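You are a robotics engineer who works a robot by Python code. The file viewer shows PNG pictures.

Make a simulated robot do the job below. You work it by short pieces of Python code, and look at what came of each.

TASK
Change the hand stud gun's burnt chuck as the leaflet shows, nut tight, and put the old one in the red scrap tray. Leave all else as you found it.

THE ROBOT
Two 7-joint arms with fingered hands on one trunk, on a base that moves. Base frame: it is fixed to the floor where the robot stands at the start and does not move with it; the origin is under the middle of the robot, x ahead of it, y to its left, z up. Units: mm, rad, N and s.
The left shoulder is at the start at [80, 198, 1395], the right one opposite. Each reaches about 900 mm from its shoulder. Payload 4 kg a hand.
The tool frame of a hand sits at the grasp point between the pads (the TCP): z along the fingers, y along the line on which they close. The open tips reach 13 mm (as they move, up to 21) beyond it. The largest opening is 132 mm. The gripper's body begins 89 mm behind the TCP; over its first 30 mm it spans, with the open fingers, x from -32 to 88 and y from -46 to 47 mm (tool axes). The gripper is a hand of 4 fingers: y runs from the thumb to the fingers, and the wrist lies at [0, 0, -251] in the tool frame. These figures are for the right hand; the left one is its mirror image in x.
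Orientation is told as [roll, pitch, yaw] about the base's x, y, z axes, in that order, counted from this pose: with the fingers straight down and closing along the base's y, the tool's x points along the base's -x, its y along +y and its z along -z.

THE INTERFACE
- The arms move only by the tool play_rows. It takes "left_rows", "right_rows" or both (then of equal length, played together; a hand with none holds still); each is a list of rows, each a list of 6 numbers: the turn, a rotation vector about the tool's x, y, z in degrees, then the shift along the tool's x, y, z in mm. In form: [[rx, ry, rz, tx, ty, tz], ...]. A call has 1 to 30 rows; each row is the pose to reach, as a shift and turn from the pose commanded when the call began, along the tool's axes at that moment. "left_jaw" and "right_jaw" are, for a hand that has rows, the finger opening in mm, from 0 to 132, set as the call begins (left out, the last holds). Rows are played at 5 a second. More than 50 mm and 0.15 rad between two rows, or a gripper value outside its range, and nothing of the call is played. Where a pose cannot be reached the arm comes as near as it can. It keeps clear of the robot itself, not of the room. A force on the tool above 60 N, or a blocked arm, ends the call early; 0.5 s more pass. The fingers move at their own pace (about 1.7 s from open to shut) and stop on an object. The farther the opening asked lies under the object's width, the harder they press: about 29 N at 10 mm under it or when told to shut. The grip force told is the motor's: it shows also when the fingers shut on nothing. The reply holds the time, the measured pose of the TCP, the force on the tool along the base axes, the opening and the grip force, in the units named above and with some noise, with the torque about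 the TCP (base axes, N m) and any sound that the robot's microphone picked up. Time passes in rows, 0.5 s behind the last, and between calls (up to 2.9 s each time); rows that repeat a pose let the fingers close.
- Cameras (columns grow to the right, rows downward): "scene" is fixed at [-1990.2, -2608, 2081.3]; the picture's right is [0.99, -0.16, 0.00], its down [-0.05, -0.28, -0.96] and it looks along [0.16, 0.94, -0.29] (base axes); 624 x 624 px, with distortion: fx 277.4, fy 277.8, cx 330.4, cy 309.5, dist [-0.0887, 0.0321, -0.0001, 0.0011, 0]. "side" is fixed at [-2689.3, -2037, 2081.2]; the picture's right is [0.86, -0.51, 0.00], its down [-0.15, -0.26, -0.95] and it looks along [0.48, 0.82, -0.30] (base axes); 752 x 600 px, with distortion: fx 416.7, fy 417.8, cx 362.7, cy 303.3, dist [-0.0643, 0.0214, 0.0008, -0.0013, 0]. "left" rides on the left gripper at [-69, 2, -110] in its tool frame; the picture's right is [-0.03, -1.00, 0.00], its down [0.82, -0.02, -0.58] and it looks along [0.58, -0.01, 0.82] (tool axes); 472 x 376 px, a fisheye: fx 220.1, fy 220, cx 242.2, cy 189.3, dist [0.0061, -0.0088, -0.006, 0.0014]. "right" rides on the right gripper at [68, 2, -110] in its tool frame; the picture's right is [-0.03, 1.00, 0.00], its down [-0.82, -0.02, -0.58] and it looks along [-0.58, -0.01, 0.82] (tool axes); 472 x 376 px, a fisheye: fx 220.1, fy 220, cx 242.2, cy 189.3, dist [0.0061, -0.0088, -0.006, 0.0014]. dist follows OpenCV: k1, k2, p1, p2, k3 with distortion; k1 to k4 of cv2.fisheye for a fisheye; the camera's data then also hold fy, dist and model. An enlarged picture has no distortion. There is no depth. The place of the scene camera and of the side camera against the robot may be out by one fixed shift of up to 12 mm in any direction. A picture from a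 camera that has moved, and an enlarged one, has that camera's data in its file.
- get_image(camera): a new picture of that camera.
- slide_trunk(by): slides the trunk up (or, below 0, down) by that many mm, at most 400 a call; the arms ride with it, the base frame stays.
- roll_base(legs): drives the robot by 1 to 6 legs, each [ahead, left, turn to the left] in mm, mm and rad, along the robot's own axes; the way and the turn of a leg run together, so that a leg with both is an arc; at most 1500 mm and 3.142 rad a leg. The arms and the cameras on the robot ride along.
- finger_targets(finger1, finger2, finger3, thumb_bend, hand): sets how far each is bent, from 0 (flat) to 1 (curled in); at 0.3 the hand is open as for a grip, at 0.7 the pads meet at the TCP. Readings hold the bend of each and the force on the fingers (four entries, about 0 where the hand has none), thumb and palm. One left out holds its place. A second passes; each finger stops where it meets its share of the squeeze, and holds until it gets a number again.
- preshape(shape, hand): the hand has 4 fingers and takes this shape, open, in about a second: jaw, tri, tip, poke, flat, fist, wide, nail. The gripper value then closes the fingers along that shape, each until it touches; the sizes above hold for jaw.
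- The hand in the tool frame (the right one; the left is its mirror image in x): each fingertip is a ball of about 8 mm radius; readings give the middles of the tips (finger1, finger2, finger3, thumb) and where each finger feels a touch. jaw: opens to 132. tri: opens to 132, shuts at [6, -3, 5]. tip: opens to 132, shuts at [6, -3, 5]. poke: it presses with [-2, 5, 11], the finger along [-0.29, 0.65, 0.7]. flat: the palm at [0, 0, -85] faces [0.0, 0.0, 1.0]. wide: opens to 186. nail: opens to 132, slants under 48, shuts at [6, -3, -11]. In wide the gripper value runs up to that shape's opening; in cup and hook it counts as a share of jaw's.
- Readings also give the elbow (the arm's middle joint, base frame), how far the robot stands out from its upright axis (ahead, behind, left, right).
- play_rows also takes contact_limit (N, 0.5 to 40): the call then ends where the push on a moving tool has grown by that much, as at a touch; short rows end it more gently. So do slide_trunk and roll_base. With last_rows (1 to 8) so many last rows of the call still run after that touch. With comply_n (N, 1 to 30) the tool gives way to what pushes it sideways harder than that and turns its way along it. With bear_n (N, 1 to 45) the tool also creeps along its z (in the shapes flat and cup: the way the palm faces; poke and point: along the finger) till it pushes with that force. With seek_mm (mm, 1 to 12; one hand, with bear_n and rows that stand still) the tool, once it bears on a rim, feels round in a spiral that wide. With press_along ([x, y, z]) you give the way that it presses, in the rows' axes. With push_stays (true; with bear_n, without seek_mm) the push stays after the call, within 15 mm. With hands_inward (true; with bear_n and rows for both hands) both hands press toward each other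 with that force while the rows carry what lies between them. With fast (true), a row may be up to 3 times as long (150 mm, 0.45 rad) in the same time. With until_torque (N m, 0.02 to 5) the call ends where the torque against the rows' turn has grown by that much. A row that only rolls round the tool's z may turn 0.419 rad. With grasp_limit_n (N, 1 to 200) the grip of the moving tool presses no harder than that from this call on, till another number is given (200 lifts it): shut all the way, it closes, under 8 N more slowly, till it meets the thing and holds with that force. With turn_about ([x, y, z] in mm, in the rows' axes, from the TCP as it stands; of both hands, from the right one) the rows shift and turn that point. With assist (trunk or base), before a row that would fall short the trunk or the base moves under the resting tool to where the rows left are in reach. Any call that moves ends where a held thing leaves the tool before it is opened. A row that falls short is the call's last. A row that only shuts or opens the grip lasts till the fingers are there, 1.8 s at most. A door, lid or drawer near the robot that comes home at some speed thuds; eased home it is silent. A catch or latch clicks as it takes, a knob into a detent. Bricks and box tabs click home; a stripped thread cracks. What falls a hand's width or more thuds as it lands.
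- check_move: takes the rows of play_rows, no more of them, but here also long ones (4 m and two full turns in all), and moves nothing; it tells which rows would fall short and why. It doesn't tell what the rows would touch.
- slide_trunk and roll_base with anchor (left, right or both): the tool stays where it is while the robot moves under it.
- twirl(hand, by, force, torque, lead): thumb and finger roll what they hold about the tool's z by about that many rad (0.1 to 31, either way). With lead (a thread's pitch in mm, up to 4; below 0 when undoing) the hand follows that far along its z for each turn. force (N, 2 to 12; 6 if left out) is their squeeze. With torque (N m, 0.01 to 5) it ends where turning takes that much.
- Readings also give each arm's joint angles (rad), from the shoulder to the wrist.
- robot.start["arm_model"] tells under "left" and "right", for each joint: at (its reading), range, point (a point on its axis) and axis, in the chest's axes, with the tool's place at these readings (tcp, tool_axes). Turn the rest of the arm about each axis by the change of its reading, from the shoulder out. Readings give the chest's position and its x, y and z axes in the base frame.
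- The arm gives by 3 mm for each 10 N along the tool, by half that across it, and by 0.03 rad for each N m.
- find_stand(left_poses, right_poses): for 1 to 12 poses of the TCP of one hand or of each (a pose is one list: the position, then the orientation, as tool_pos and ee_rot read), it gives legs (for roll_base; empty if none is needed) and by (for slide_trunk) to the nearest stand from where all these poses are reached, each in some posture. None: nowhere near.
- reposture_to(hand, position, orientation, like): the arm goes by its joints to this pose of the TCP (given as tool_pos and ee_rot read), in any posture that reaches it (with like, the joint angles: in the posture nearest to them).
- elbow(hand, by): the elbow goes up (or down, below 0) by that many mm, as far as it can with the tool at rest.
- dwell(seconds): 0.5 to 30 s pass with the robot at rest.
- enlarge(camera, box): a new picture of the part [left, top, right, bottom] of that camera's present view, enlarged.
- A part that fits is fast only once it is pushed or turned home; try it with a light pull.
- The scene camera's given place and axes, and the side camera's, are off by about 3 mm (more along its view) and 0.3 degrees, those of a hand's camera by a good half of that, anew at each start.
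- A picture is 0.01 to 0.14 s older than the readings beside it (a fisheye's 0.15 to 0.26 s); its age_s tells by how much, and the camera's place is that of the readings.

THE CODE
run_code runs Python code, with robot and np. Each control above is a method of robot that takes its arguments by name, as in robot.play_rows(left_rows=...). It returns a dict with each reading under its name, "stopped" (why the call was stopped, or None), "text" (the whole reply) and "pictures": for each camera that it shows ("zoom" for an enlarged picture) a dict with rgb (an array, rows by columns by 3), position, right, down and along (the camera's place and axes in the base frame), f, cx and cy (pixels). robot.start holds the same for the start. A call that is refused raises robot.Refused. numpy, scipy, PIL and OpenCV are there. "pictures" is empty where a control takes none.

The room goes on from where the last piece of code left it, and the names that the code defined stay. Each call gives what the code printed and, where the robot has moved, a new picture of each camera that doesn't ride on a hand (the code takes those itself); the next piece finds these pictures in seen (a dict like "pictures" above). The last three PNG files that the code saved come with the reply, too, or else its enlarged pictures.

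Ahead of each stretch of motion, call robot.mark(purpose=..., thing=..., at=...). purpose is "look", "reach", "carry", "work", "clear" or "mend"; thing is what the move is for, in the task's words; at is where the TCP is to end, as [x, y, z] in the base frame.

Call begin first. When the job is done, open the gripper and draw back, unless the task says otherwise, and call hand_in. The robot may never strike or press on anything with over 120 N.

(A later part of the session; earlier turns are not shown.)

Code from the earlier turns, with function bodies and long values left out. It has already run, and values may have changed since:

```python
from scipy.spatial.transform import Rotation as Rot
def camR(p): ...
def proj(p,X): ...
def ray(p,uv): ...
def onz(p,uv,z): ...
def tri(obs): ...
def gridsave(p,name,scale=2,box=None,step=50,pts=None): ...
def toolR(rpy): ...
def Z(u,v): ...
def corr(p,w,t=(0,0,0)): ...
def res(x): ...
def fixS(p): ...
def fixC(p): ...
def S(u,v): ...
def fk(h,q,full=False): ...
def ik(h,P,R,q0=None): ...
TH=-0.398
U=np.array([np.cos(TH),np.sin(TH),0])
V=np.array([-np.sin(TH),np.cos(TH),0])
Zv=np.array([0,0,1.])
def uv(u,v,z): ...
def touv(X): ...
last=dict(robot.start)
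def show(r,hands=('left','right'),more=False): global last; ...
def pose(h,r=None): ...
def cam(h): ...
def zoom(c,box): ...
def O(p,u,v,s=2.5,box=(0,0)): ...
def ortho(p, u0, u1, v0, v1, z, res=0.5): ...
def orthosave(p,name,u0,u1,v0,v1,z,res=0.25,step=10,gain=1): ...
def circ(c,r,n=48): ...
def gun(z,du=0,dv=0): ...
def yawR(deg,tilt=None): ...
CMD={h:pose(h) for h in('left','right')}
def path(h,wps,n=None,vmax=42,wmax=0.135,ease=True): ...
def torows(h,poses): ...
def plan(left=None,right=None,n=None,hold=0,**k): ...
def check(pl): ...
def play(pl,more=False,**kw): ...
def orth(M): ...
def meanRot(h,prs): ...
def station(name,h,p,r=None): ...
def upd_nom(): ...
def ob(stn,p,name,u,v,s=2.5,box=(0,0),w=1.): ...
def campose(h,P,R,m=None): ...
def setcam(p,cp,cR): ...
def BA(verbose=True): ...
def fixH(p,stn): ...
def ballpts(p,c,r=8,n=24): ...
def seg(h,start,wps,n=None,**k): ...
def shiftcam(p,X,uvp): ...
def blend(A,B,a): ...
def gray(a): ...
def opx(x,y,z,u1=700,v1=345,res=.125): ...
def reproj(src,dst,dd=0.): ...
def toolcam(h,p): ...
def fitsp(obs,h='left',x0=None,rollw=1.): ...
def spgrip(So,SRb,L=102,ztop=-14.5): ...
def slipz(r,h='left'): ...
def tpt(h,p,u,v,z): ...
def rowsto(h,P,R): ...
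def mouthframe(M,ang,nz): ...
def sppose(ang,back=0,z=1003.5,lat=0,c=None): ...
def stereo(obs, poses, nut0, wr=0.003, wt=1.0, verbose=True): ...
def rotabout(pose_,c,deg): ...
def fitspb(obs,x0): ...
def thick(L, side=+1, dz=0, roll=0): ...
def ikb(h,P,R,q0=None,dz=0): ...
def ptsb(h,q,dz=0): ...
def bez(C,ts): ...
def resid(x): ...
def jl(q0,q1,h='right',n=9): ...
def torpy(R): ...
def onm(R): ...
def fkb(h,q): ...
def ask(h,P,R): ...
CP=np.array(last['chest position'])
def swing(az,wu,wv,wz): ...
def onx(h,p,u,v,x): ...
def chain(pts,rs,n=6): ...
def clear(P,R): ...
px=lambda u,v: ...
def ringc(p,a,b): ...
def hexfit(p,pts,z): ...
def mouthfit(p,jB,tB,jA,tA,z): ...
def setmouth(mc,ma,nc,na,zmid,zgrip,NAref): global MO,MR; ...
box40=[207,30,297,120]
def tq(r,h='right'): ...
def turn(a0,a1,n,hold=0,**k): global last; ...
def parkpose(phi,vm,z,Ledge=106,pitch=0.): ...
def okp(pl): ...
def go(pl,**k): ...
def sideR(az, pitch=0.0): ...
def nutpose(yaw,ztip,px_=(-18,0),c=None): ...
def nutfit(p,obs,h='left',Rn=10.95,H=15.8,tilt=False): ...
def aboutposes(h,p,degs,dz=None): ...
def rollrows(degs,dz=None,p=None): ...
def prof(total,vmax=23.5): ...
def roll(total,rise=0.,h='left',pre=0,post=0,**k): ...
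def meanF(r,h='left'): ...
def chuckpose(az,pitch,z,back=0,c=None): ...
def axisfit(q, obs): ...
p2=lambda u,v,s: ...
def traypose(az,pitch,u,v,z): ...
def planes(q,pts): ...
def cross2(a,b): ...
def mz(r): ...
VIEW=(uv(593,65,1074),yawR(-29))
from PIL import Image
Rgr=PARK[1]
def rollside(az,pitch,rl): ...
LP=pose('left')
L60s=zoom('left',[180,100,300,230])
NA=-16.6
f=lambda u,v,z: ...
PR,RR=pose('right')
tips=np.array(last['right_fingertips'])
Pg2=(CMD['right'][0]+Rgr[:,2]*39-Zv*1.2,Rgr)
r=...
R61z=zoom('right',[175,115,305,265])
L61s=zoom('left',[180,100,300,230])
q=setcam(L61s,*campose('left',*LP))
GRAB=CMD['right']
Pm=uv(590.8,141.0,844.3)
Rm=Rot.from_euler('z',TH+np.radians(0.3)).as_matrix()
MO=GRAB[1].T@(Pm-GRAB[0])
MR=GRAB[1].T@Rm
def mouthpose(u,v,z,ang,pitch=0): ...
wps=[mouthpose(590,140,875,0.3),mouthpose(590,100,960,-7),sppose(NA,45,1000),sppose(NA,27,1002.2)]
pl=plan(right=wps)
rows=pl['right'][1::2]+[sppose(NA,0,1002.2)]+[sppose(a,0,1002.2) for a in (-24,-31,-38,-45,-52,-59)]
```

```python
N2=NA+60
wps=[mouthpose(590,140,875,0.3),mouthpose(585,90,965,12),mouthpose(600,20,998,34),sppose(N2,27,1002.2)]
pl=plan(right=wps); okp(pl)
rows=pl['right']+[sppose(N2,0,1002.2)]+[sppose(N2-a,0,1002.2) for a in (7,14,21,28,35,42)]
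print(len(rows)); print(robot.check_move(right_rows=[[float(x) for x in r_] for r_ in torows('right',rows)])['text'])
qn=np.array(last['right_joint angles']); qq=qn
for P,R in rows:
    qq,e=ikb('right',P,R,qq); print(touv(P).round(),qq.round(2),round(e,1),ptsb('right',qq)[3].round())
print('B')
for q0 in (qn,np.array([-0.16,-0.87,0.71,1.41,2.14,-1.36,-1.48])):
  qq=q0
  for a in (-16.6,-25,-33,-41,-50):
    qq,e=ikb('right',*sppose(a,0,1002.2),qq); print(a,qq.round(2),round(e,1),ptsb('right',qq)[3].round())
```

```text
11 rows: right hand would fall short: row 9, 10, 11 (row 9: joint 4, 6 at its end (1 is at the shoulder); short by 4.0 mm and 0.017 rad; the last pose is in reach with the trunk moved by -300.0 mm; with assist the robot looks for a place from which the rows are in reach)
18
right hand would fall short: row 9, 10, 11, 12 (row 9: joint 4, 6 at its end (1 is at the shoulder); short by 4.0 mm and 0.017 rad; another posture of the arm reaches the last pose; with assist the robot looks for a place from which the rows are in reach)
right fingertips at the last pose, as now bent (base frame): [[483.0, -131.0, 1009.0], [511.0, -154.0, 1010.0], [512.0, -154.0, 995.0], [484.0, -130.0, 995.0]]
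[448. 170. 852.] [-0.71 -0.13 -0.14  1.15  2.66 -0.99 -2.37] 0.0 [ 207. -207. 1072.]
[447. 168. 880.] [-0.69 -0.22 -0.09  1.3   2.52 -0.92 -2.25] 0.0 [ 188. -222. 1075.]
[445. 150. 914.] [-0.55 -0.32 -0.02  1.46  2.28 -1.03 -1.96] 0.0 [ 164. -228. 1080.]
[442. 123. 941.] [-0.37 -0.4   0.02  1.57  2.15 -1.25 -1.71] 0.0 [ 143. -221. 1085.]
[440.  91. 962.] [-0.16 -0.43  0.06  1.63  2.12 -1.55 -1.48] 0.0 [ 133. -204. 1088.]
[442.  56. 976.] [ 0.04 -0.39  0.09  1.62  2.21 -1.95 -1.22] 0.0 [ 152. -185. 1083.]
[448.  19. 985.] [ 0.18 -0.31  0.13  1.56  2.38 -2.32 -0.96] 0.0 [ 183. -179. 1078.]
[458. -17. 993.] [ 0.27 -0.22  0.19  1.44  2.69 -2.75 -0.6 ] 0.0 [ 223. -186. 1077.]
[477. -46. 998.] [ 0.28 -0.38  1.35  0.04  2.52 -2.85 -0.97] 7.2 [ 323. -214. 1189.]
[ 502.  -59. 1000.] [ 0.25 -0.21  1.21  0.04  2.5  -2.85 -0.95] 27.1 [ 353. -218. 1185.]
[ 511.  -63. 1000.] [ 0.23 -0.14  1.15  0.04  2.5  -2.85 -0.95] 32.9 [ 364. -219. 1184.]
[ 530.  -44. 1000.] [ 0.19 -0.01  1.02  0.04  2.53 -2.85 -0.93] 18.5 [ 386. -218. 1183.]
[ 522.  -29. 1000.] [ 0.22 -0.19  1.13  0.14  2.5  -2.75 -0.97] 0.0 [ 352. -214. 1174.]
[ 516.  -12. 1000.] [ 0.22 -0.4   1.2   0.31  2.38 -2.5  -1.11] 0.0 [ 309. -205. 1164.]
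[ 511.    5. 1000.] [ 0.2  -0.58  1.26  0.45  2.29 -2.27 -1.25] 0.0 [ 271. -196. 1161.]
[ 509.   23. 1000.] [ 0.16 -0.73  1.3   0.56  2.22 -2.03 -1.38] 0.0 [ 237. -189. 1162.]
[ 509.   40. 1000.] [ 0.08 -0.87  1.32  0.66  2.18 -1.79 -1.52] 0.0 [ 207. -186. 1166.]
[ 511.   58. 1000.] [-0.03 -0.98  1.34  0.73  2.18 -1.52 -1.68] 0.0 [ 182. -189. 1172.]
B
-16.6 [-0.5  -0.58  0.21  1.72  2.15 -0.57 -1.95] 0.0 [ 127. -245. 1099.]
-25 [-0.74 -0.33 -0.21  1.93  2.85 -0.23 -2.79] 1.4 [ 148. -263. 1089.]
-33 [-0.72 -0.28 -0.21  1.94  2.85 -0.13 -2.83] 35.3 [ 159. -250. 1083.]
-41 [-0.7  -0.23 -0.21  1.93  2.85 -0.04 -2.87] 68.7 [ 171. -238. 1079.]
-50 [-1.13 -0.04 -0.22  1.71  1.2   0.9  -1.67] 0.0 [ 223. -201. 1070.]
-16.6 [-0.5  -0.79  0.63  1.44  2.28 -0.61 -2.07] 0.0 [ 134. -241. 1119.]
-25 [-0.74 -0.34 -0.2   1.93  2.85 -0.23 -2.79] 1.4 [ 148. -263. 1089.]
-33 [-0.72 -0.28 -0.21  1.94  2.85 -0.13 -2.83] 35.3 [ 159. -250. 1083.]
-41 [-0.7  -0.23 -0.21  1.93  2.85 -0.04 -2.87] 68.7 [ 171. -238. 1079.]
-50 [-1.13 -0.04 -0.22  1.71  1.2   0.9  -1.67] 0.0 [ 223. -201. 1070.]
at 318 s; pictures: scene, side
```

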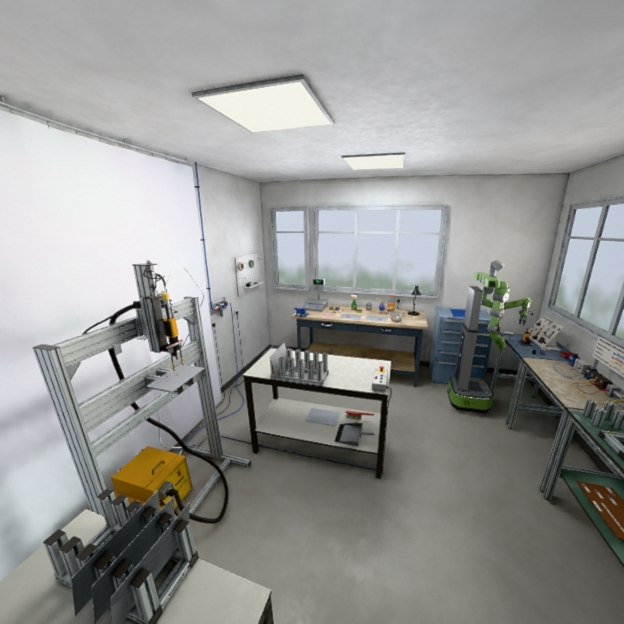

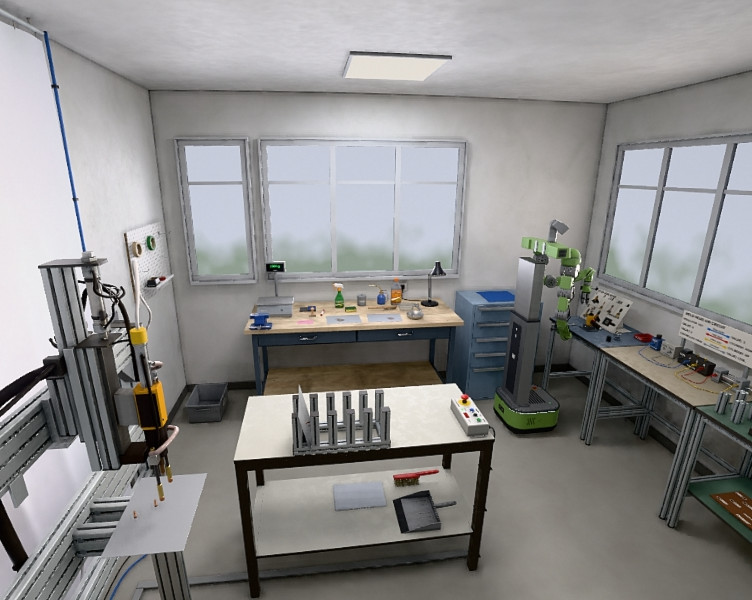

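```python
for dz in (-60,-100,-150,-200):
    print('dz',dz)
    qq=np.array([0.2,-0.58,1.26,0.45,2.29,-2.27,-1.25])
    out=[]
    for a,b in ((5,0),(15,0),(25,0),(35,0),(43.4,0),(43.4,27),(43.4,45)):
        qq,e=ikb('right',*sppose(a,b,1002.2),qq,dz); print('  A',a,b,qq.round(2),round(e,1),ptsb('right',qq,dz)[3].round())
    qq=np.array([-0.5,-0.58,0.21,1.72,2.15,-0.57,-1.95])
    for a,b in ((-5,45),(-16.6,45),(-16.6,27),(-16.6,0),(-21,0),(-25,0),(-29,0),(-33,0),(-37,0),(-41,0),(-46,0),(-50,0)):
        qq,e=ikb('right',*sppose(a,b,1002.2),qq,dz); print('  B',a,b,qq.round(2),round(e,1),ptsb('right',qq,dz)[3].round())
```

```text
dz -60
  A 5 0 [ 0.04 -1.1   1.45  0.9   2.14 -1.65 -1.45] 0.0 [ 172. -186. 1129.]
  A 15 0 [ 0.15 -0.88  1.36  0.84  2.23 -2.03 -1.19] 0.0 [ 209. -185. 1110.]
  A 25 0 [ 0.21 -0.66  1.34  0.65  2.4  -2.39 -0.97] 0.0 [ 259. -194. 1109.]
  A 35 0 [ 0.22 -0.41  1.35  0.33  2.66 -2.8  -0.72] 0.0 [ 317. -207. 1125.]
  A 43.4 0 [ 0.18 -0.23  1.37  0.04  2.61 -2.85 -0.78] 30.5 [ 357. -211. 1149.]
  A 43.4 27 [ 0.22 -0.36  1.49  0.04  2.58 -2.85 -0.8 ] 44.9 [ 336. -211. 1154.]
  A 43.4 45 [ 0.25 -0.44  1.56  0.04  2.56 -2.85 -0.82] 54.7 [ 323. -211. 1158.]
  B -5 45 [-0.25 -0.78  0.34  1.92  1.94 -1.06 -1.45] 0.0 [  78. -227. 1063.]
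  B -16.6 45 [-0.73 -0.71  0.21  1.99  1.99 -0.27 -1.9 ] 0.0 [ 113. -293. 1057.]
  B -16.6 27 [-0.63 -0.71  0.28  1.94  1.89 -0.38 -1.75] 0.0 [ 111. -275. 1055.]
  B -16.6 0 [-0.5  -0.68  0.33  1.88  1.82 -0.52 -1.61] 0.0 [ 116. -251. 1049.]
  B -21 0 [-0.64 -0.65  0.29  1.9   1.83 -0.28 -1.74] 0.0 [ 128. -264. 1046.]
  B -25 0 [-0.75 -0.53  0.11  1.99  1.88 -0.06 -1.89] 0.0 [ 141. -271. 1037.]
  B -29 0 [-0.85 -0.43 -0.03  2.04  1.59  0.13 -1.7 ] 0.0 [ 156. -272. 1030.]
  B -33 0 [-0.93 -0.39 -0.02  2.01  1.56  0.31 -1.77] 0.0 [ 171. -267. 1026.]
  B -37 0 [-1.   -0.35 -0.01  1.97  1.53  0.47 -1.82] 0.0 [ 185. -258. 1022.]
  B -41 0 [-1.05 -0.3  -0.01  1.93  1.49  0.61 -1.86] 0.0 [ 197. -245. 1018.]
  B -46 0 [-1.1  -0.23 -0.    1.87  1.44  0.77 -1.91] 0.0 [ 210. -226. 1015.]
  B -50 0 [-1.13 -0.17 -0.    1.82  1.4   0.89 -1.94] 0.0 [ 220. -209. 1013.]
dz -100
  A 5 0 [ 0.04 -1.14  1.41  1.13  2.1  -1.63 -1.31] 0.0 [ 156. -185. 1087.]
  A 15 0 [ 0.15 -0.96  1.42  0.96  2.24 -2.03 -1.08] 0.0 [ 199. -183. 1079.]
  A 25 0 [ 0.21 -0.74  1.41  0.76  2.44 -2.4  -0.85] 0.0 [ 249. -192. 1077.]
  A 35 0 [ 0.22 -0.5   1.46  0.4   2.76 -2.85 -0.56] 0.0 [ 306. -204. 1096.]
  A 43.4 0 [ 0.18 -0.33  1.56  0.04  2.66 -2.85 -0.69] 35.8 [ 343. -207. 1128.]
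  A 43.4 27 [ 0.21 -0.44  1.65  0.04  2.64 -2.85 -0.71] 50.6 [ 325. -208. 1132.]
  A 43.4 45 [ 0.23 -0.46  1.65  0.04  2.62 -2.85 -0.74] 62.0 [ 321. -209. 1130.]
  B -5 45 [-0.25 -0.85  0.42  2.01  1.85 -1.06 -1.32] 0.0 [  73. -228. 1031.]
  B -16.6 45 [-0.73 -0.85  0.44  2.    1.61 -0.25 -1.53] 0.0 [ 110. -295. 1031.]
  B -16.6 27 [-0.63 -0.83  0.47  1.96  1.62 -0.37 -1.47] 0.0 [ 108. -277. 1027.]
  B -16.6 0 [-0.5  -0.79  0.49  1.91  1.62 -0.52 -1.39] 0.0 [ 113. -253. 1020.]
  B -21 0 [-0.64 -0.81  0.55  1.87  1.5  -0.27 -1.4 ] 0.0 [ 125. -266. 1022.]
  B -25 0 [-0.75 -0.87  0.69  1.76  1.42 -0.06 -1.43] 0.0 [ 140. -271. 1030.]
  B -29 0 [-0.85 -0.91  0.83  1.65  1.42  0.13 -1.53] 0.0 [ 157. -271. 1036.]
  B -33 0 [-0.93 -0.9   0.89  1.57  1.43  0.31 -1.63] 0.0 [ 172. -266. 1037.]
  B -37 0 [-1.   -0.86  0.92  1.51  1.43  0.47 -1.71] 0.0 [ 185. -257. 1035.]
  B -41 0 [-1.05 -0.81  0.94  1.45  1.41  0.61 -1.77] 0.0 [ 198. -244. 1032.]
  B -46 0 [-1.1  -0.73  0.95  1.38  1.38  0.77 -1.84] 0.0 [ 211. -225. 1028.]
  B -50 0 [-1.13 -0.66  0.94  1.32  1.36  0.89 -1.88] 0.0 [ 220. -208. 1026.]
dz -150
  A 5 0 [ 0.04 -1.14  1.33  1.39  2.06 -1.63 -1.12] 0.0 [ 144. -185. 1032.]
  A 15 0 [ 0.15 -0.97  1.37  1.21  2.26 -2.03 -0.9 ] 0.0 [ 189. -182. 1024.]
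  A 25 0 [ 0.21 -0.77  1.38  1.    2.5  -2.4  -0.66] 0.0 [ 239. -190. 1022.]
  A 35 0 [ 0.22 -0.6   1.65  0.41  2.81 -2.85 -0.45] 2.1 [ 297. -202. 1069.]
  A 43.4 0 [ 0.16 -0.41  1.65  0.17  2.76 -2.85 -0.53] 42.3 [ 331. -204. 1084.]
  A 43.4 27 [ 0.19 -0.57  1.65  0.36  2.78 -2.85 -0.47] 59.5 [ 303. -202. 1071.]
  A 43.4 45 [ 0.21 -0.65  1.65  0.47  2.79 -2.85 -0.45] 71.2 [ 288. -200. 1065.]
  B -5 45 [-0.25 -0.93  0.55  2.09  1.75 -1.07 -1.15] 0.0 [  71. -228.  991.]
  B -16.6 45 [-0.73 -1.07  0.77  1.96  1.3  -0.27 -1.19] 0.0 [ 109. -296. 1008.]
  B -16.6 27 [-0.63 -1.02  0.75  1.95  1.36 -0.39 -1.19] 0.0 [ 107. -278. 1000.]
  B -16.6 0 [-0.5  -0.96  0.76  1.91  1.43 -0.54 -1.17] 0.0 [ 112. -253.  991.]
  B -21 0 [-0.64 -1.02  0.88  1.82  1.24 -0.29 -1.12] 0.0 [ 125. -266. 1001.]
  B -25 0 [-0.75 -1.14  1.1   1.65  0.98 -0.08 -0.98] 0.0 [ 140. -272. 1021.]
  B -29 0 [-0.85 -1.14  1.17  1.58  1.8   0.14 -1.91] 0.0 [ 156. -272. 1023.]
  B -33 0 [-0.93 -1.07  1.14  1.57  1.71  0.32 -1.92] 0.0 [ 170. -268. 1014.]
  B -37 0 [-1.   -1.    1.13  1.53  1.64  0.48 -1.94] 0.0 [ 184. -259. 1007.]
  B -41 0 [-1.05 -0.93  1.13  1.48  1.58  0.62 -1.97] 0.0 [ 197. -246. 1002.]
  B -46 0 [-1.1  -0.84  1.12  1.41  1.51  0.78 -2.01] 0.0 [ 210. -226.  997.]
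  B -50 0 [-1.13 -0.76  1.12  1.35  1.46  0.9  -2.03] 0.0 [ 220. -209.  994.]
dz -200
  A 5 0 [ 0.04 -1.14  1.32  1.56  2.03 -1.63 -0.95] 0.0 [ 143. -185.  981.]
  A 15 0 [ 0.15 -0.97  1.37  1.37  2.27 -2.02 -0.74] 0.0 [ 189. -182.  974.]
  A 25 0 [ 0.21 -0.77  1.39  1.15  2.54 -2.39 -0.5 ] 0.0 [ 240. -190.  973.]
  A 35 0 [ 0.21 -0.65  1.65  0.63  2.85 -2.81 -0.3 ] 5.9 [ 288. -200. 1016.]
  A 43.4 0 [ 0.16 -0.49  1.65  0.43  2.85 -2.85 -0.31] 45.4 [ 318. -202. 1027.]
  A 43.4 27 [ 0.19 -0.61  1.65  0.59  2.85 -2.84 -0.29] 62.6 [ 295. -200. 1018.]
  A 43.4 45 [ 0.21 -0.69  1.65  0.68  2.85 -2.84 -0.28] 74.3 [ 281. -198. 1013.]
  B -5 45 [-0.25 -1.02  0.71  2.16  1.66 -1.09 -0.98] 0.0 [  74. -228.  951.]
  B -16.6 45 [-0.73 -1.14  0.88  2.05  0.91 -0.35 -0.76] 0.0 [ 110. -295.  968.]
  B -16.6 27 [-0.63 -1.06  0.84  2.05  1.05 -0.46 -0.82] 0.0 [ 109. -276.  957.]
  B -16.6 0 [-0.5  -0.98  0.82  2.02  1.19 -0.61 -0.86] 0.0 [ 116. -251.  944.]
  B -21 0 [-0.64 -1.07  0.97  1.92  0.88 -0.39 -0.7 ] 0.0 [ 127. -265.  958.]
  B -25 0 [-0.75 -1.14  1.11  1.81  0.32 -0.24 -0.24] 0.0 [ 140. -272.  971.]
  B -29 0 [-0.85 -0.94  0.89  1.93 -0.28 -0.37  0.4 ] 0.0 [ 158. -269.  941.]
  B -33 0 [-0.93 -0.81  0.78  1.96 -0.54 -0.5   0.71] 0.0 [ 175. -261.  926.]
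  B -37 0 [-1.   -0.72  0.74  1.95 -0.69 -0.63  0.89] 0.0 [ 190. -249.  916.]
  B -41 0 [-1.05 -0.65  0.71  1.91 -0.78 -0.75  1.02] 0.0 [ 203. -235.  910.]
  B -46 0 [-1.1  -0.55  0.69  1.85 -0.86 -0.89  1.14] 0.0 [ 217. -214.  906.]
  B -50 0 [-1.13 -0.48  0.68  1.8  -0.9  -0.99  1.21] 0.0 [ 226. -196.  904.]
at 318 s; pictures: none, as the robot has not moved
```

```python
ql=np.array(last['left_joint angles']); print(ikb('left',*VIEW,ql,-80))
wps=[mouthpose(590.5,140.5,872,0.3),mouthpose(594,100,960,-7),sppose(NA,38,1002.2)]
robot.mark(purpose='carry',thing='spanner to the nut',at=[float(x) for x in wps[-1][0]])
r=go(plan(right=wps,n=9))
if r is not None and not r['stopped']:
    r=robot.slide_trunk(by=-80,anchor='both'); show(r,more=True)
    for h in('left','right'): print(h,touv(pose(h)[0]-CMD[h][0]),np.degrees(Rot.from_matrix(pose(h)[1]@CMD[h][1].T).as_rotvec()))
L62=zoom('left',[200,25,320,145]); Image.fromarray(L62['rgb']).resize((1180,1180),Image.BICUBIC).save('a1.png')
R62=zoom('right',[205,230,285,320]); Image.fromarray(R62['rgb']).resize((944,944),Image.BICUBIC).save('a2.png')
```

```text
(array([-0.38, -0.33,  1.65,  0.81,  1.85,  2.85, -2.99]), np.float64(42.57981316780859))
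9 rows: every row is in reach
t 320.0 stopped: None
right pos [495.9, -87.4, 1003.1] uv [ 491.01  111.63 1003.1 ] rot [1.576, -0.045, -1.011] F [1.0, 0.1, -1.5] M [0.06, 0.07, 0.02] open 1.0 grip 28.9
  | right_touch: [[19.0, 3.3, 3.5], [-18.3, 0.7, 5.2], [-19.3, -3.7, 5.0], [18.2, -3.2, 4.7]]
   err [1.17 0.15 3.11] [-0.15  0.03  0.36]
t 321.2 stopped: None
left pos [573.4, -169.8, 1073.7] uv [ 594.39   65.71 1073.7 ] rot [-0.001, 0.0, -0.906] F [0.0, -0.1, 0.0] M [-0.02, 0.02, -0.01] open 30.3 grip 0.1
   q [-0.372, -0.403, 1.648, 0.812, 1.859, 2.848, -2.997] tips [[-18.4, 23.1, 5.0], [18.3, 22.7, 4.9], [18.7, -22.5, 5.1], [-18.4, -22.5, 5.8]] ff [0.0, 0.1, 0.0, 0.1, 0.1, 0.0] bend [0.61, 0.61, 0.61, 0.61]
right pos [494.6, -87.4, 1002.6] uv [ 489.82  111.13 1002.6 ] rot [1.578, -0.045, -1.01] F [-0.6, 0.4, -2.0] M [0.09, 0.11, 0.01] open 1.0 grip 28.8
   q [-0.681, -0.606, 0.098, 1.918, 2.201, -0.37, -2.08] tips [[17.9, 6.7, 3.7], [-17.8, 5.4, 3.7], [-17.9, -8.9, 4.7], [18.0, -7.1, 5.3]] ff [27.0, 26.0, 27.9, 0.0, 26.7, 0.0] bend [0.71, 0.71, 0.7, 0.7]
  | right_touch: [[19.3, 3.0, 3.9], [-18.2, 0.6, 5.0], [-18.6, -3.2, 4.5], [17.5, -3.5, 5.5]]
left [ 1.39  0.71 -0.3 ] [-0.04  0.05 -0.11]
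right [-0.03 -0.35  2.61] [-0.09 -0.07  0.42]
at 321 s; pictures: scene, side, a1.png, a2.png
```

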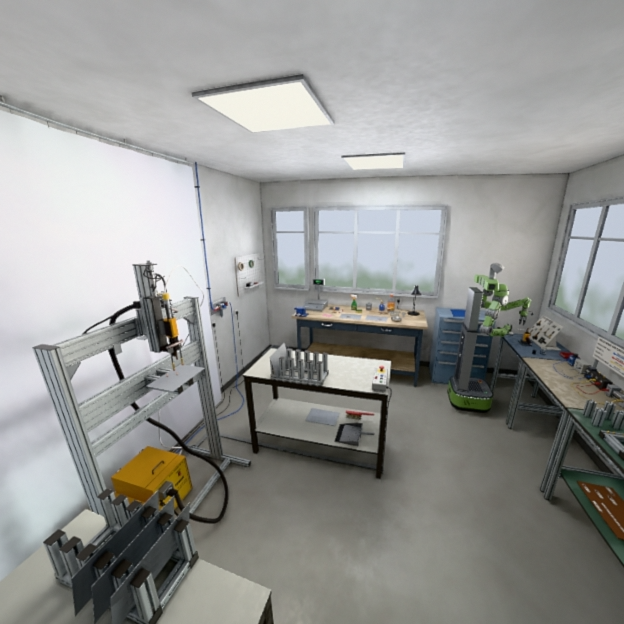

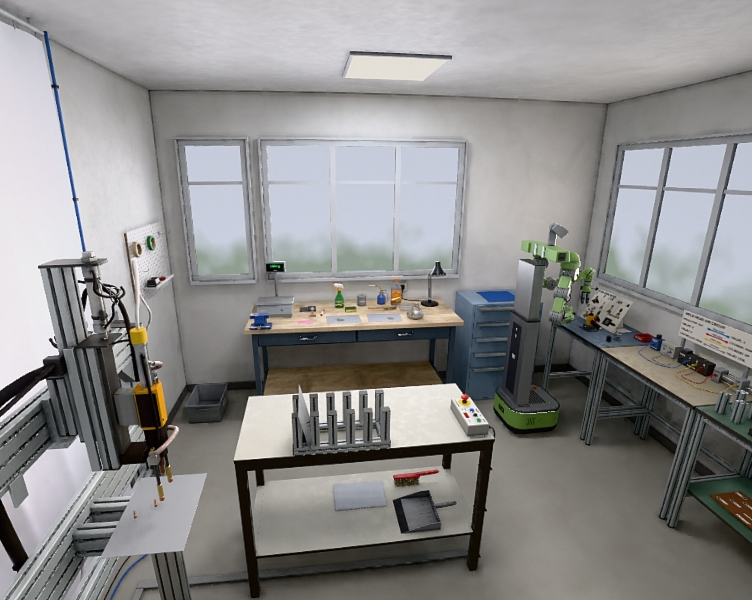

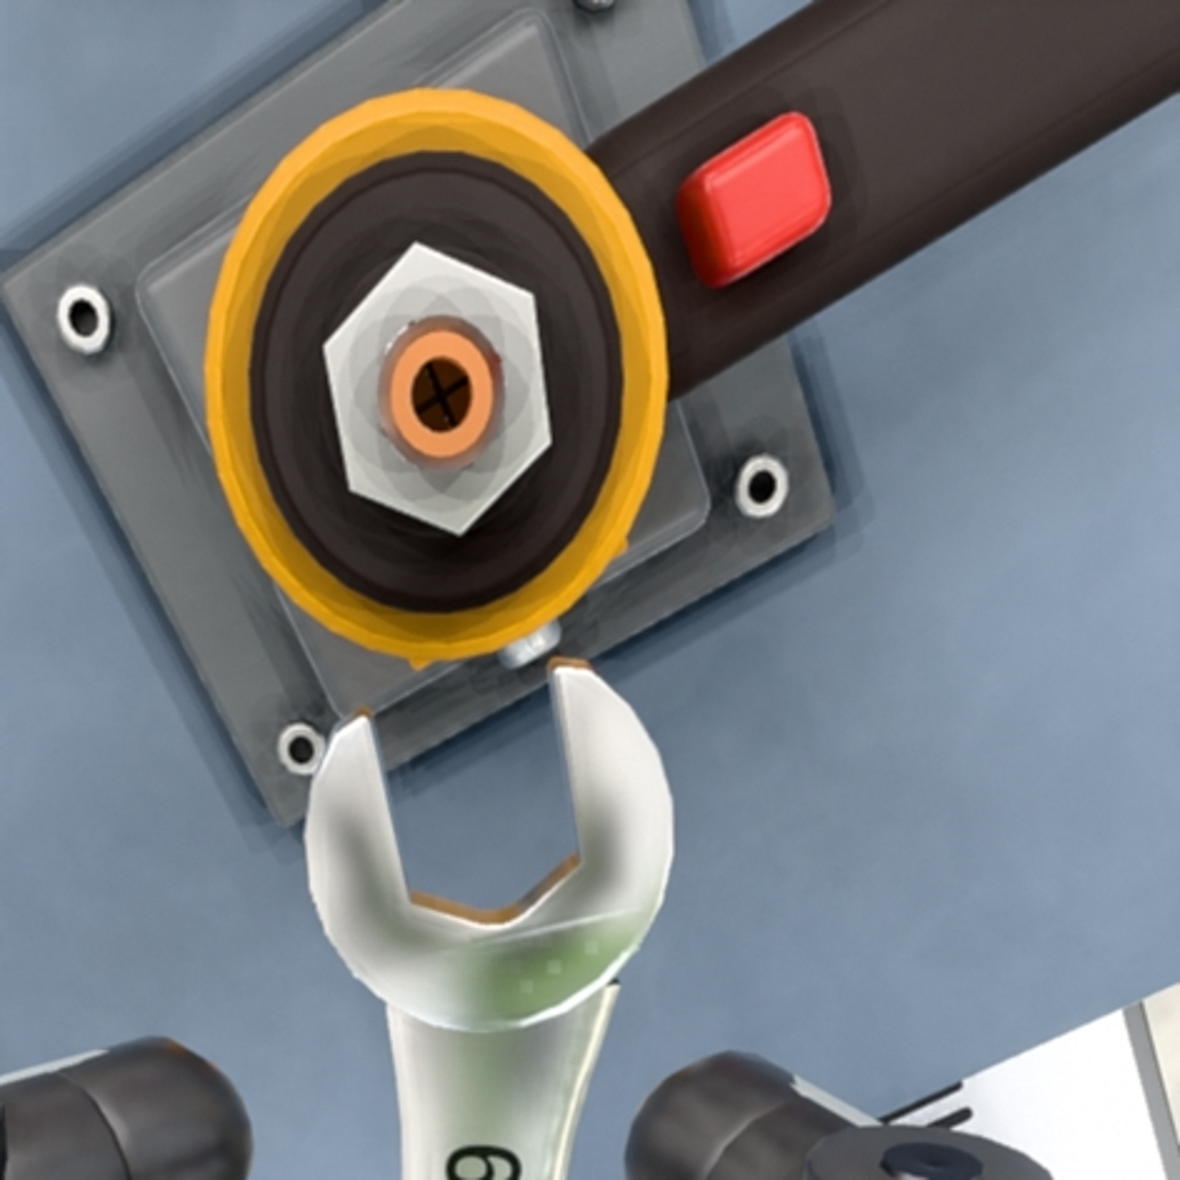

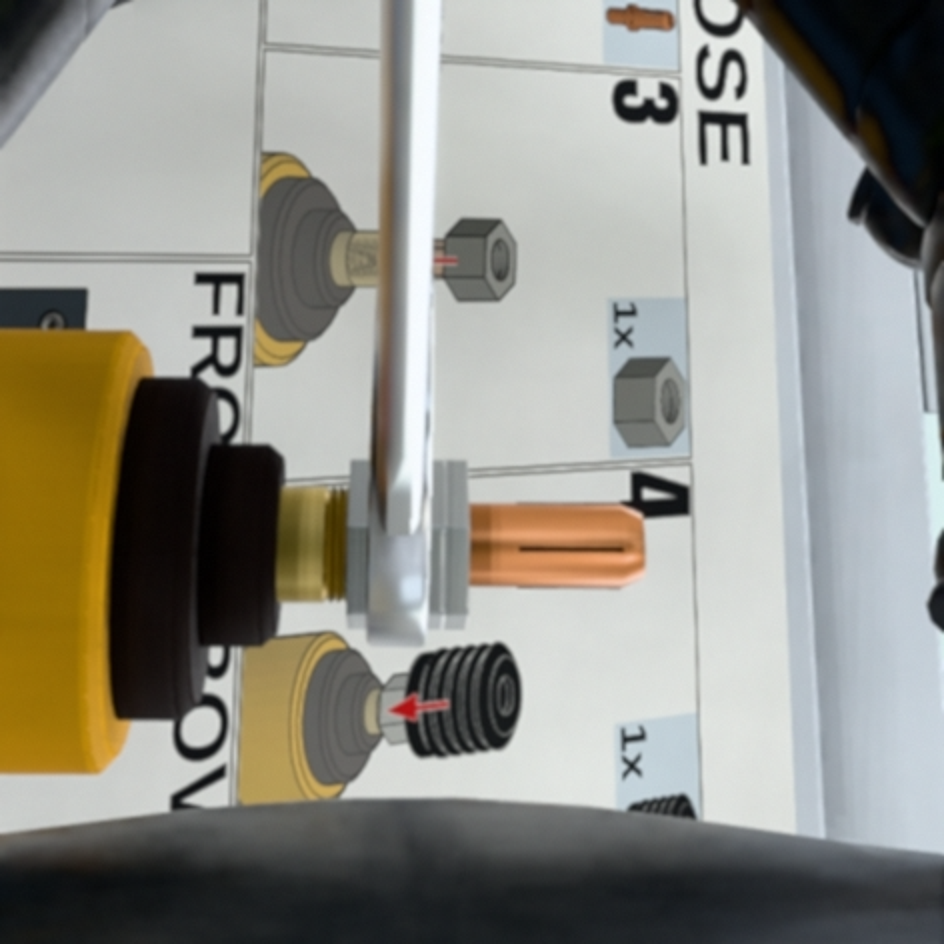

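```python
print([ (k,last[k]) for k in last if 'chest' in k], CP)
print(last['text'][-700:])
q=setcam(L62,*campose('left',*pose('left')))
nc,na,nr=hexfit(q,[(415,241),(533,293),(552,442),(461,536),(350,490),(323,344)],1011.5); print(nc,na,nr)
mc,ma=mouthfit(q,(410,903),(368,716),(581,862),(560,670),1005.8); print(mc,ma)
d=np.array([np.cos(np.radians(na)),np.sin(np.radians(na))]); print('back',(nc-mc)@d,'lat',(mc-nc)@np.array([-d[1],d[0]]))
rows=[sppose(NA,27,1002.2),sppose(NA,0,1002.2)]+[sppose(a,0,1002.2) for a in np.arange(-20,-56,-3.5)]
print(len(rows)); print(robot.check_move(right_rows=[[float(x) for x in r_] for r_ in torows('right',rows)])['text'])
```

```text
[('chest position', [140.7, -49.9, 1388.9]), ('chest axes', [[0.9232, -0.3843, -0.001], [0.3843, 0.9232, 0.0003], [0.0008, -0.0007, 1.0]])] [ 142.3  -50.3 1409.5]
ight_opening: 1.0
right_grip_force: 28.8
right_shape: tri
right_bend: [0.71, 0.71, 0.7, 0.7]
right_finger forces: [27.0, 26.0, 27.9, 0.0, 26.7, 0.0]
right_fingertips: [[17.9, 6.7, 3.7], [-17.8, 5.4, 3.7], [-17.9, -8.9, 4.7], [18.0, -7.1, 5.3]]
right_touch: [[19.3, 3.0, 3.9], [-18.2, 0.6, 5.0], [-18.6, -3.2, 4.5], [17.5, -3.5, 5.5]]
right_joint angles: [-0.681, -0.606, 0.098, 1.918, 2.201, -0.37, -2.08]
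right_elbow: [-2.6, -303.2, 1088.4]
trunk travel left (down, up): [-796.0, 44.0]
robot x, y, heading: [138.6, -52.7, -0.394]
stands out: [535.0, 275.0, 291.0, 359.0]
chest position: [140.7, -49.9, 1388.9]
chest axes: [[0.9232, -0.3843, -0.001], [0.3843, 0.9232, 0.0003], [0.0008, -0.0007, 1.0]]
[654.38  33.35] -16.397976410719693 11.12678147836913
angles -14.628652235281441 -17.54123073189953 -14.545668926854987 gap 19.457687939790496 tipgap 20.43135540546389 tips mid [630.76  42.58]
[617.5   46.45] -15.57185063134532
back 39.076028667848156 lat 2.1533337315815606
13
right hand would fall short: row 5, 6, 7, 8, 9, 10, 11, 12, 13 (row 5: the arm can't take that pose from this posture; short by 5.0 mm and 0.035 rad; another posture of the arm reaches the last pose; with assist the robot looks for a place from which the rows are in reach)
right fingertips at the last pose, as now bent (base frame): [[621.0, -62.0, 1009.0], [616.0, -98.0, 1008.0], [617.0, -99.0, 994.0], [622.0, -63.0, 995.0]]
at 321 s; pictures: scene, side
```

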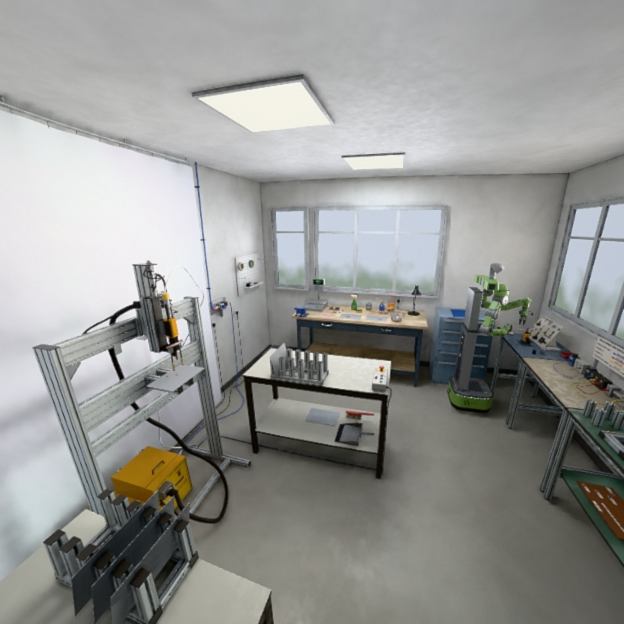

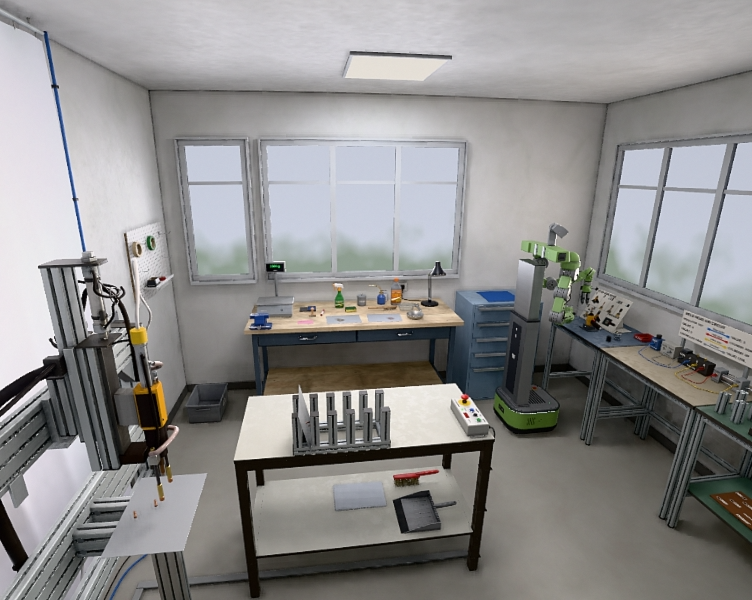

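```python
def refit(mc,ma,nc,na,z=1002.2):
    global MO,MR
    dth=np.radians(NA-na); d=mc-nc; d=np.array([d[0]*np.cos(dth)-d[1]*np.sin(dth),d[0]*np.sin(dth)+d[1]*np.cos(dth)])
    P0,R0=CMD['right']; Rm=Rot.from_euler('z',TH+np.radians(ma)+dth).as_matrix()
    MO=R0.T@(gun(z,*d)-P0); MR=R0.T@Rm; print('MO',MO)
refit(mc,ma,nc,na)
tgt=sppose(NA,22.5,1002.4)
robot.mark(purpose='work',thing='spanner onto the nut',at=[float(x) for x in sppose(NA,0,1002.4)[0]])
r=go(plan(right=[tgt],n=3))
L63=zoom('left',box40); Image.fromarray(L63['rgb']).resize((1180,1180),Image.BICUBIC).save('a1.png')
R63=zoom('right',[215,255,275,315]); Image.fromarray(R63['rgb']).resize((944,944),Image.BICUBIC).save('a2.png')
```

```text
MO [-142.19   -4.04   19.64]
3 rows: every row is in reach
t 322.3 stopped: None
right pos [508.4, -99.5, 1002.9] uv [ 507.23  105.32 1002.9 ] rot [1.577, -0.046, -1.035] F [0.2, -0.1, -1.7] M [0.05, 0.08, -0.03] open 1.0 grip 29.2
  | right_touch: [[18.7, 2.2, 4.0], [-18.0, 1.1, 5.2], [-18.7, -4.1, 4.5], [18.2, -2.6, 4.7]]
   err [ 1.14 -1.19  2.71] [-0.17 -0.05 -0.19]
at 322 s; pictures: scene, side, a1.png, a2.png
```

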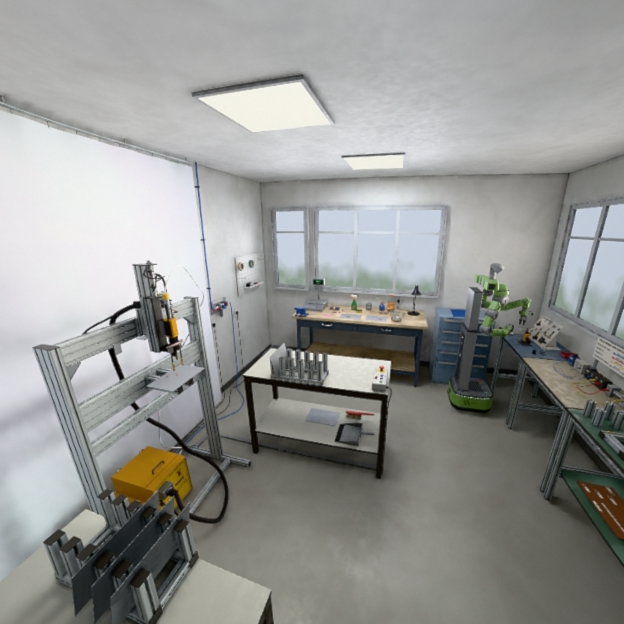

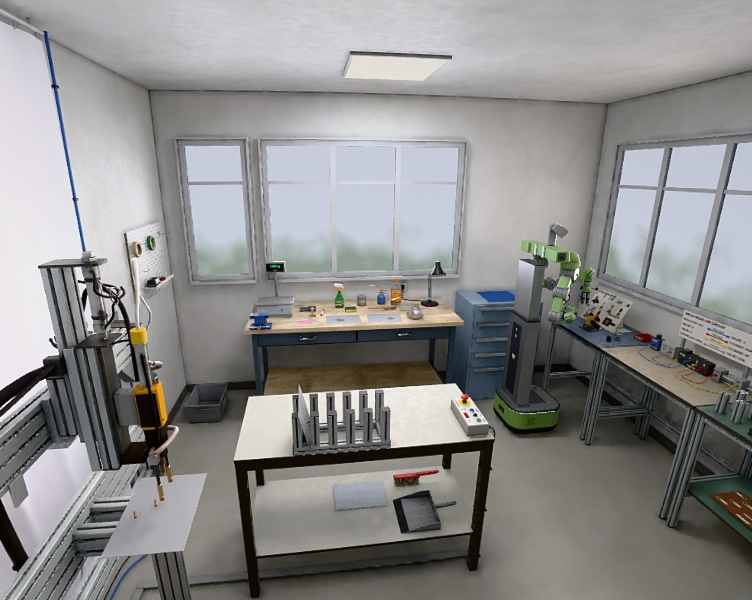

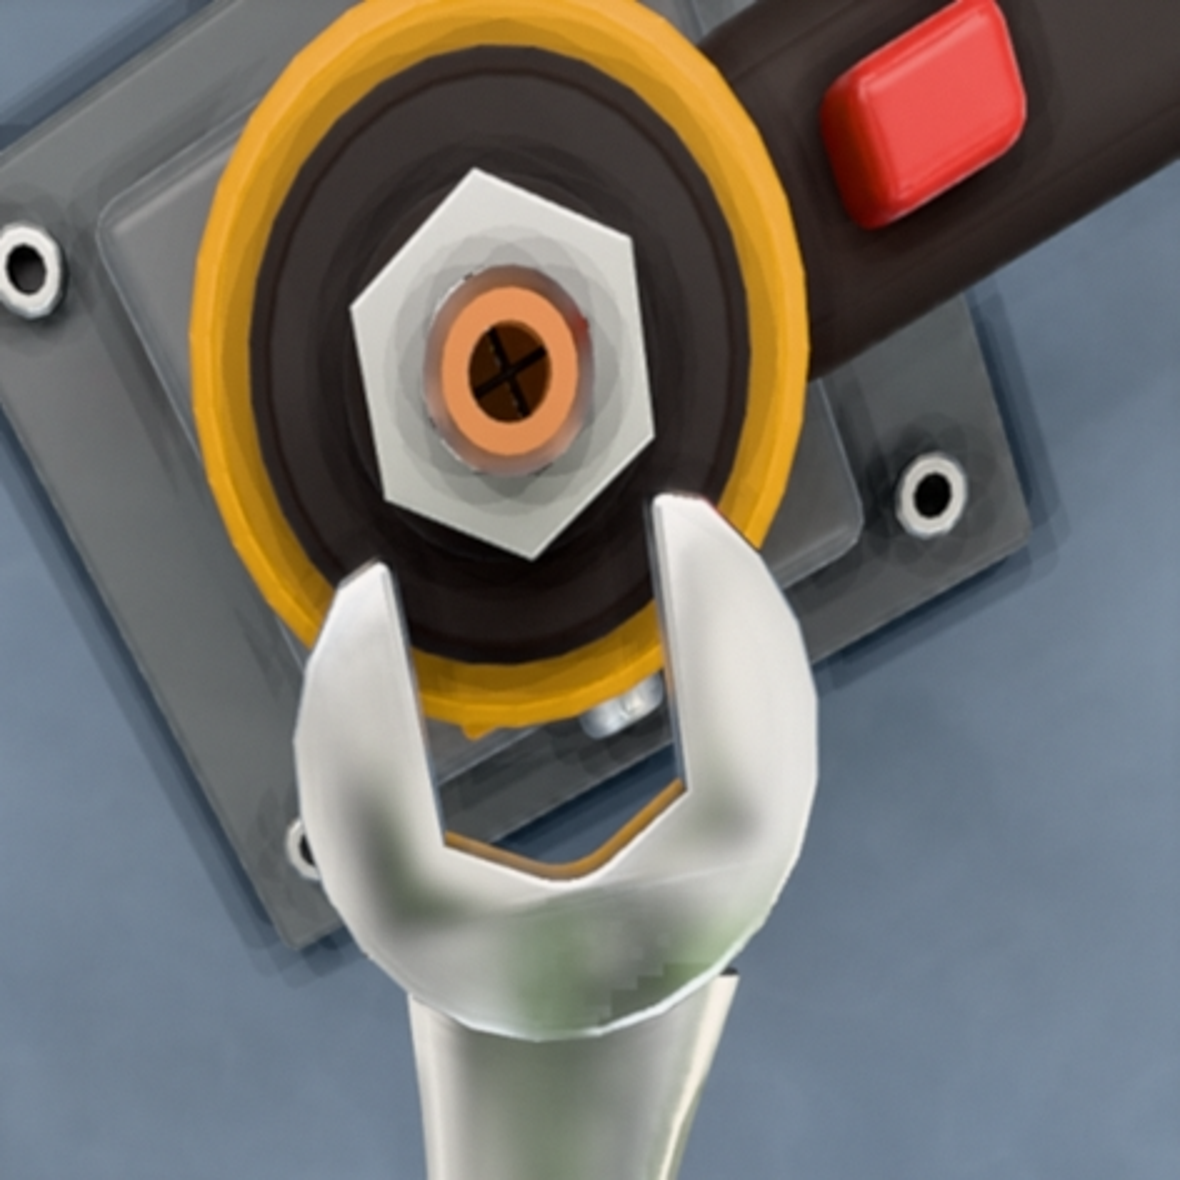

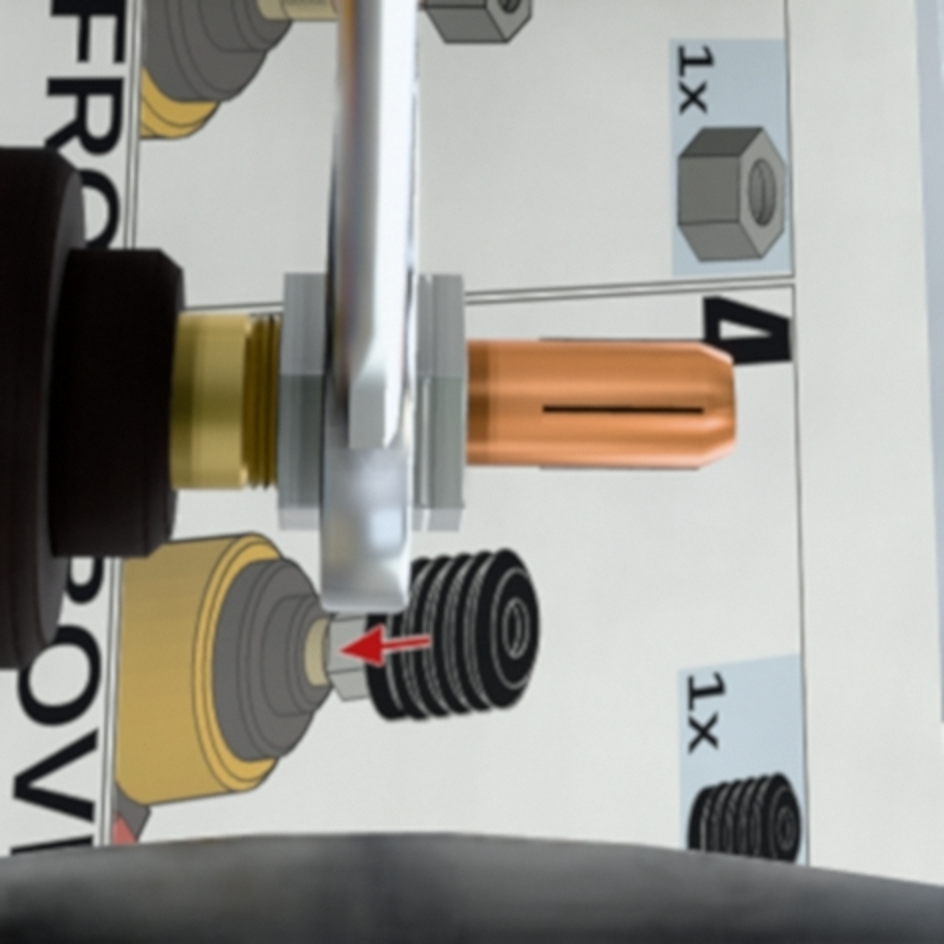

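```python
q=setcam(L63,*campose('left',*pose('left')))
nc,na,nr=hexfit(q,[(474,168),(631,237),(655,437),(533,560),(386,498),(350,305)],1011.5); print(nc,na,nr)
mc,ma=mouthfit(q,(444,846),(387,566),(687,791),(659,497),1006.6); print(mc,ma)
d=np.array([np.cos(np.radians(na)),np.sin(np.radians(na))]); bk,lt=(nc-mc)@d,(mc-nc)@np.array([-d[1],d[0]]); print('back',bk,'lat',lt)
if abs(lt)<1.2 and abs(ma-na)<2.5:
    ma2=na+(ma-na)*0.5
    refit(mc,ma2,nc,na,1002.4)
    ps=[sppose(NA,b,1002.4) for b in (20,16,12,8,4,0.4)]
    r=go({'right':ps},contact_limit=8)
    L64=zoom('left',box40); Image.fromarray(L64['rgb']).resize((1180,1180),Image.BICUBIC).save('a1.png')
    R64=zoom('right',[215,255,275,315]); Image.fromarray(R64['rgb']).resize((944,944),Image.BICUBIC).save('a2.png')
```

```text
[654.62  33.21] -16.637513390752538 11.060613869630005
angles -15.402108022420466 -18.06509094937772 -15.92121045415945 gap 19.402590076265707 tipgap 20.30262652930311 tips mid [645.65  36.34]
[632.39  40.36] -16.462803141985876
back 23.339516384563332 lat 0.47871982233798144
MO [-141.24   -4.     19.8 ]
6 rows: every row is in reach
t 324.0 stopped: None
right pos [524.8, -112.8, 1001.9] uv [ 527.5    99.42 1001.9 ] rot [1.577, -0.047, -1.032] F [-1.3, 1.3, -2.4] M [0.1, 0.1, -0.01] open 1.0 grip 28.8
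  | right_touch: [[19.3, 3.1, 3.7], [-18.0, 0.9, 5.0], [-19.3, -3.5, 4.5], [18.2, -3.0, 5.3]]
   err [-0.54 -0.27  1.71] [-0.22 -0.08  0.07]
at 324 s; pictures: scene, side, a1.png, a2.png
```

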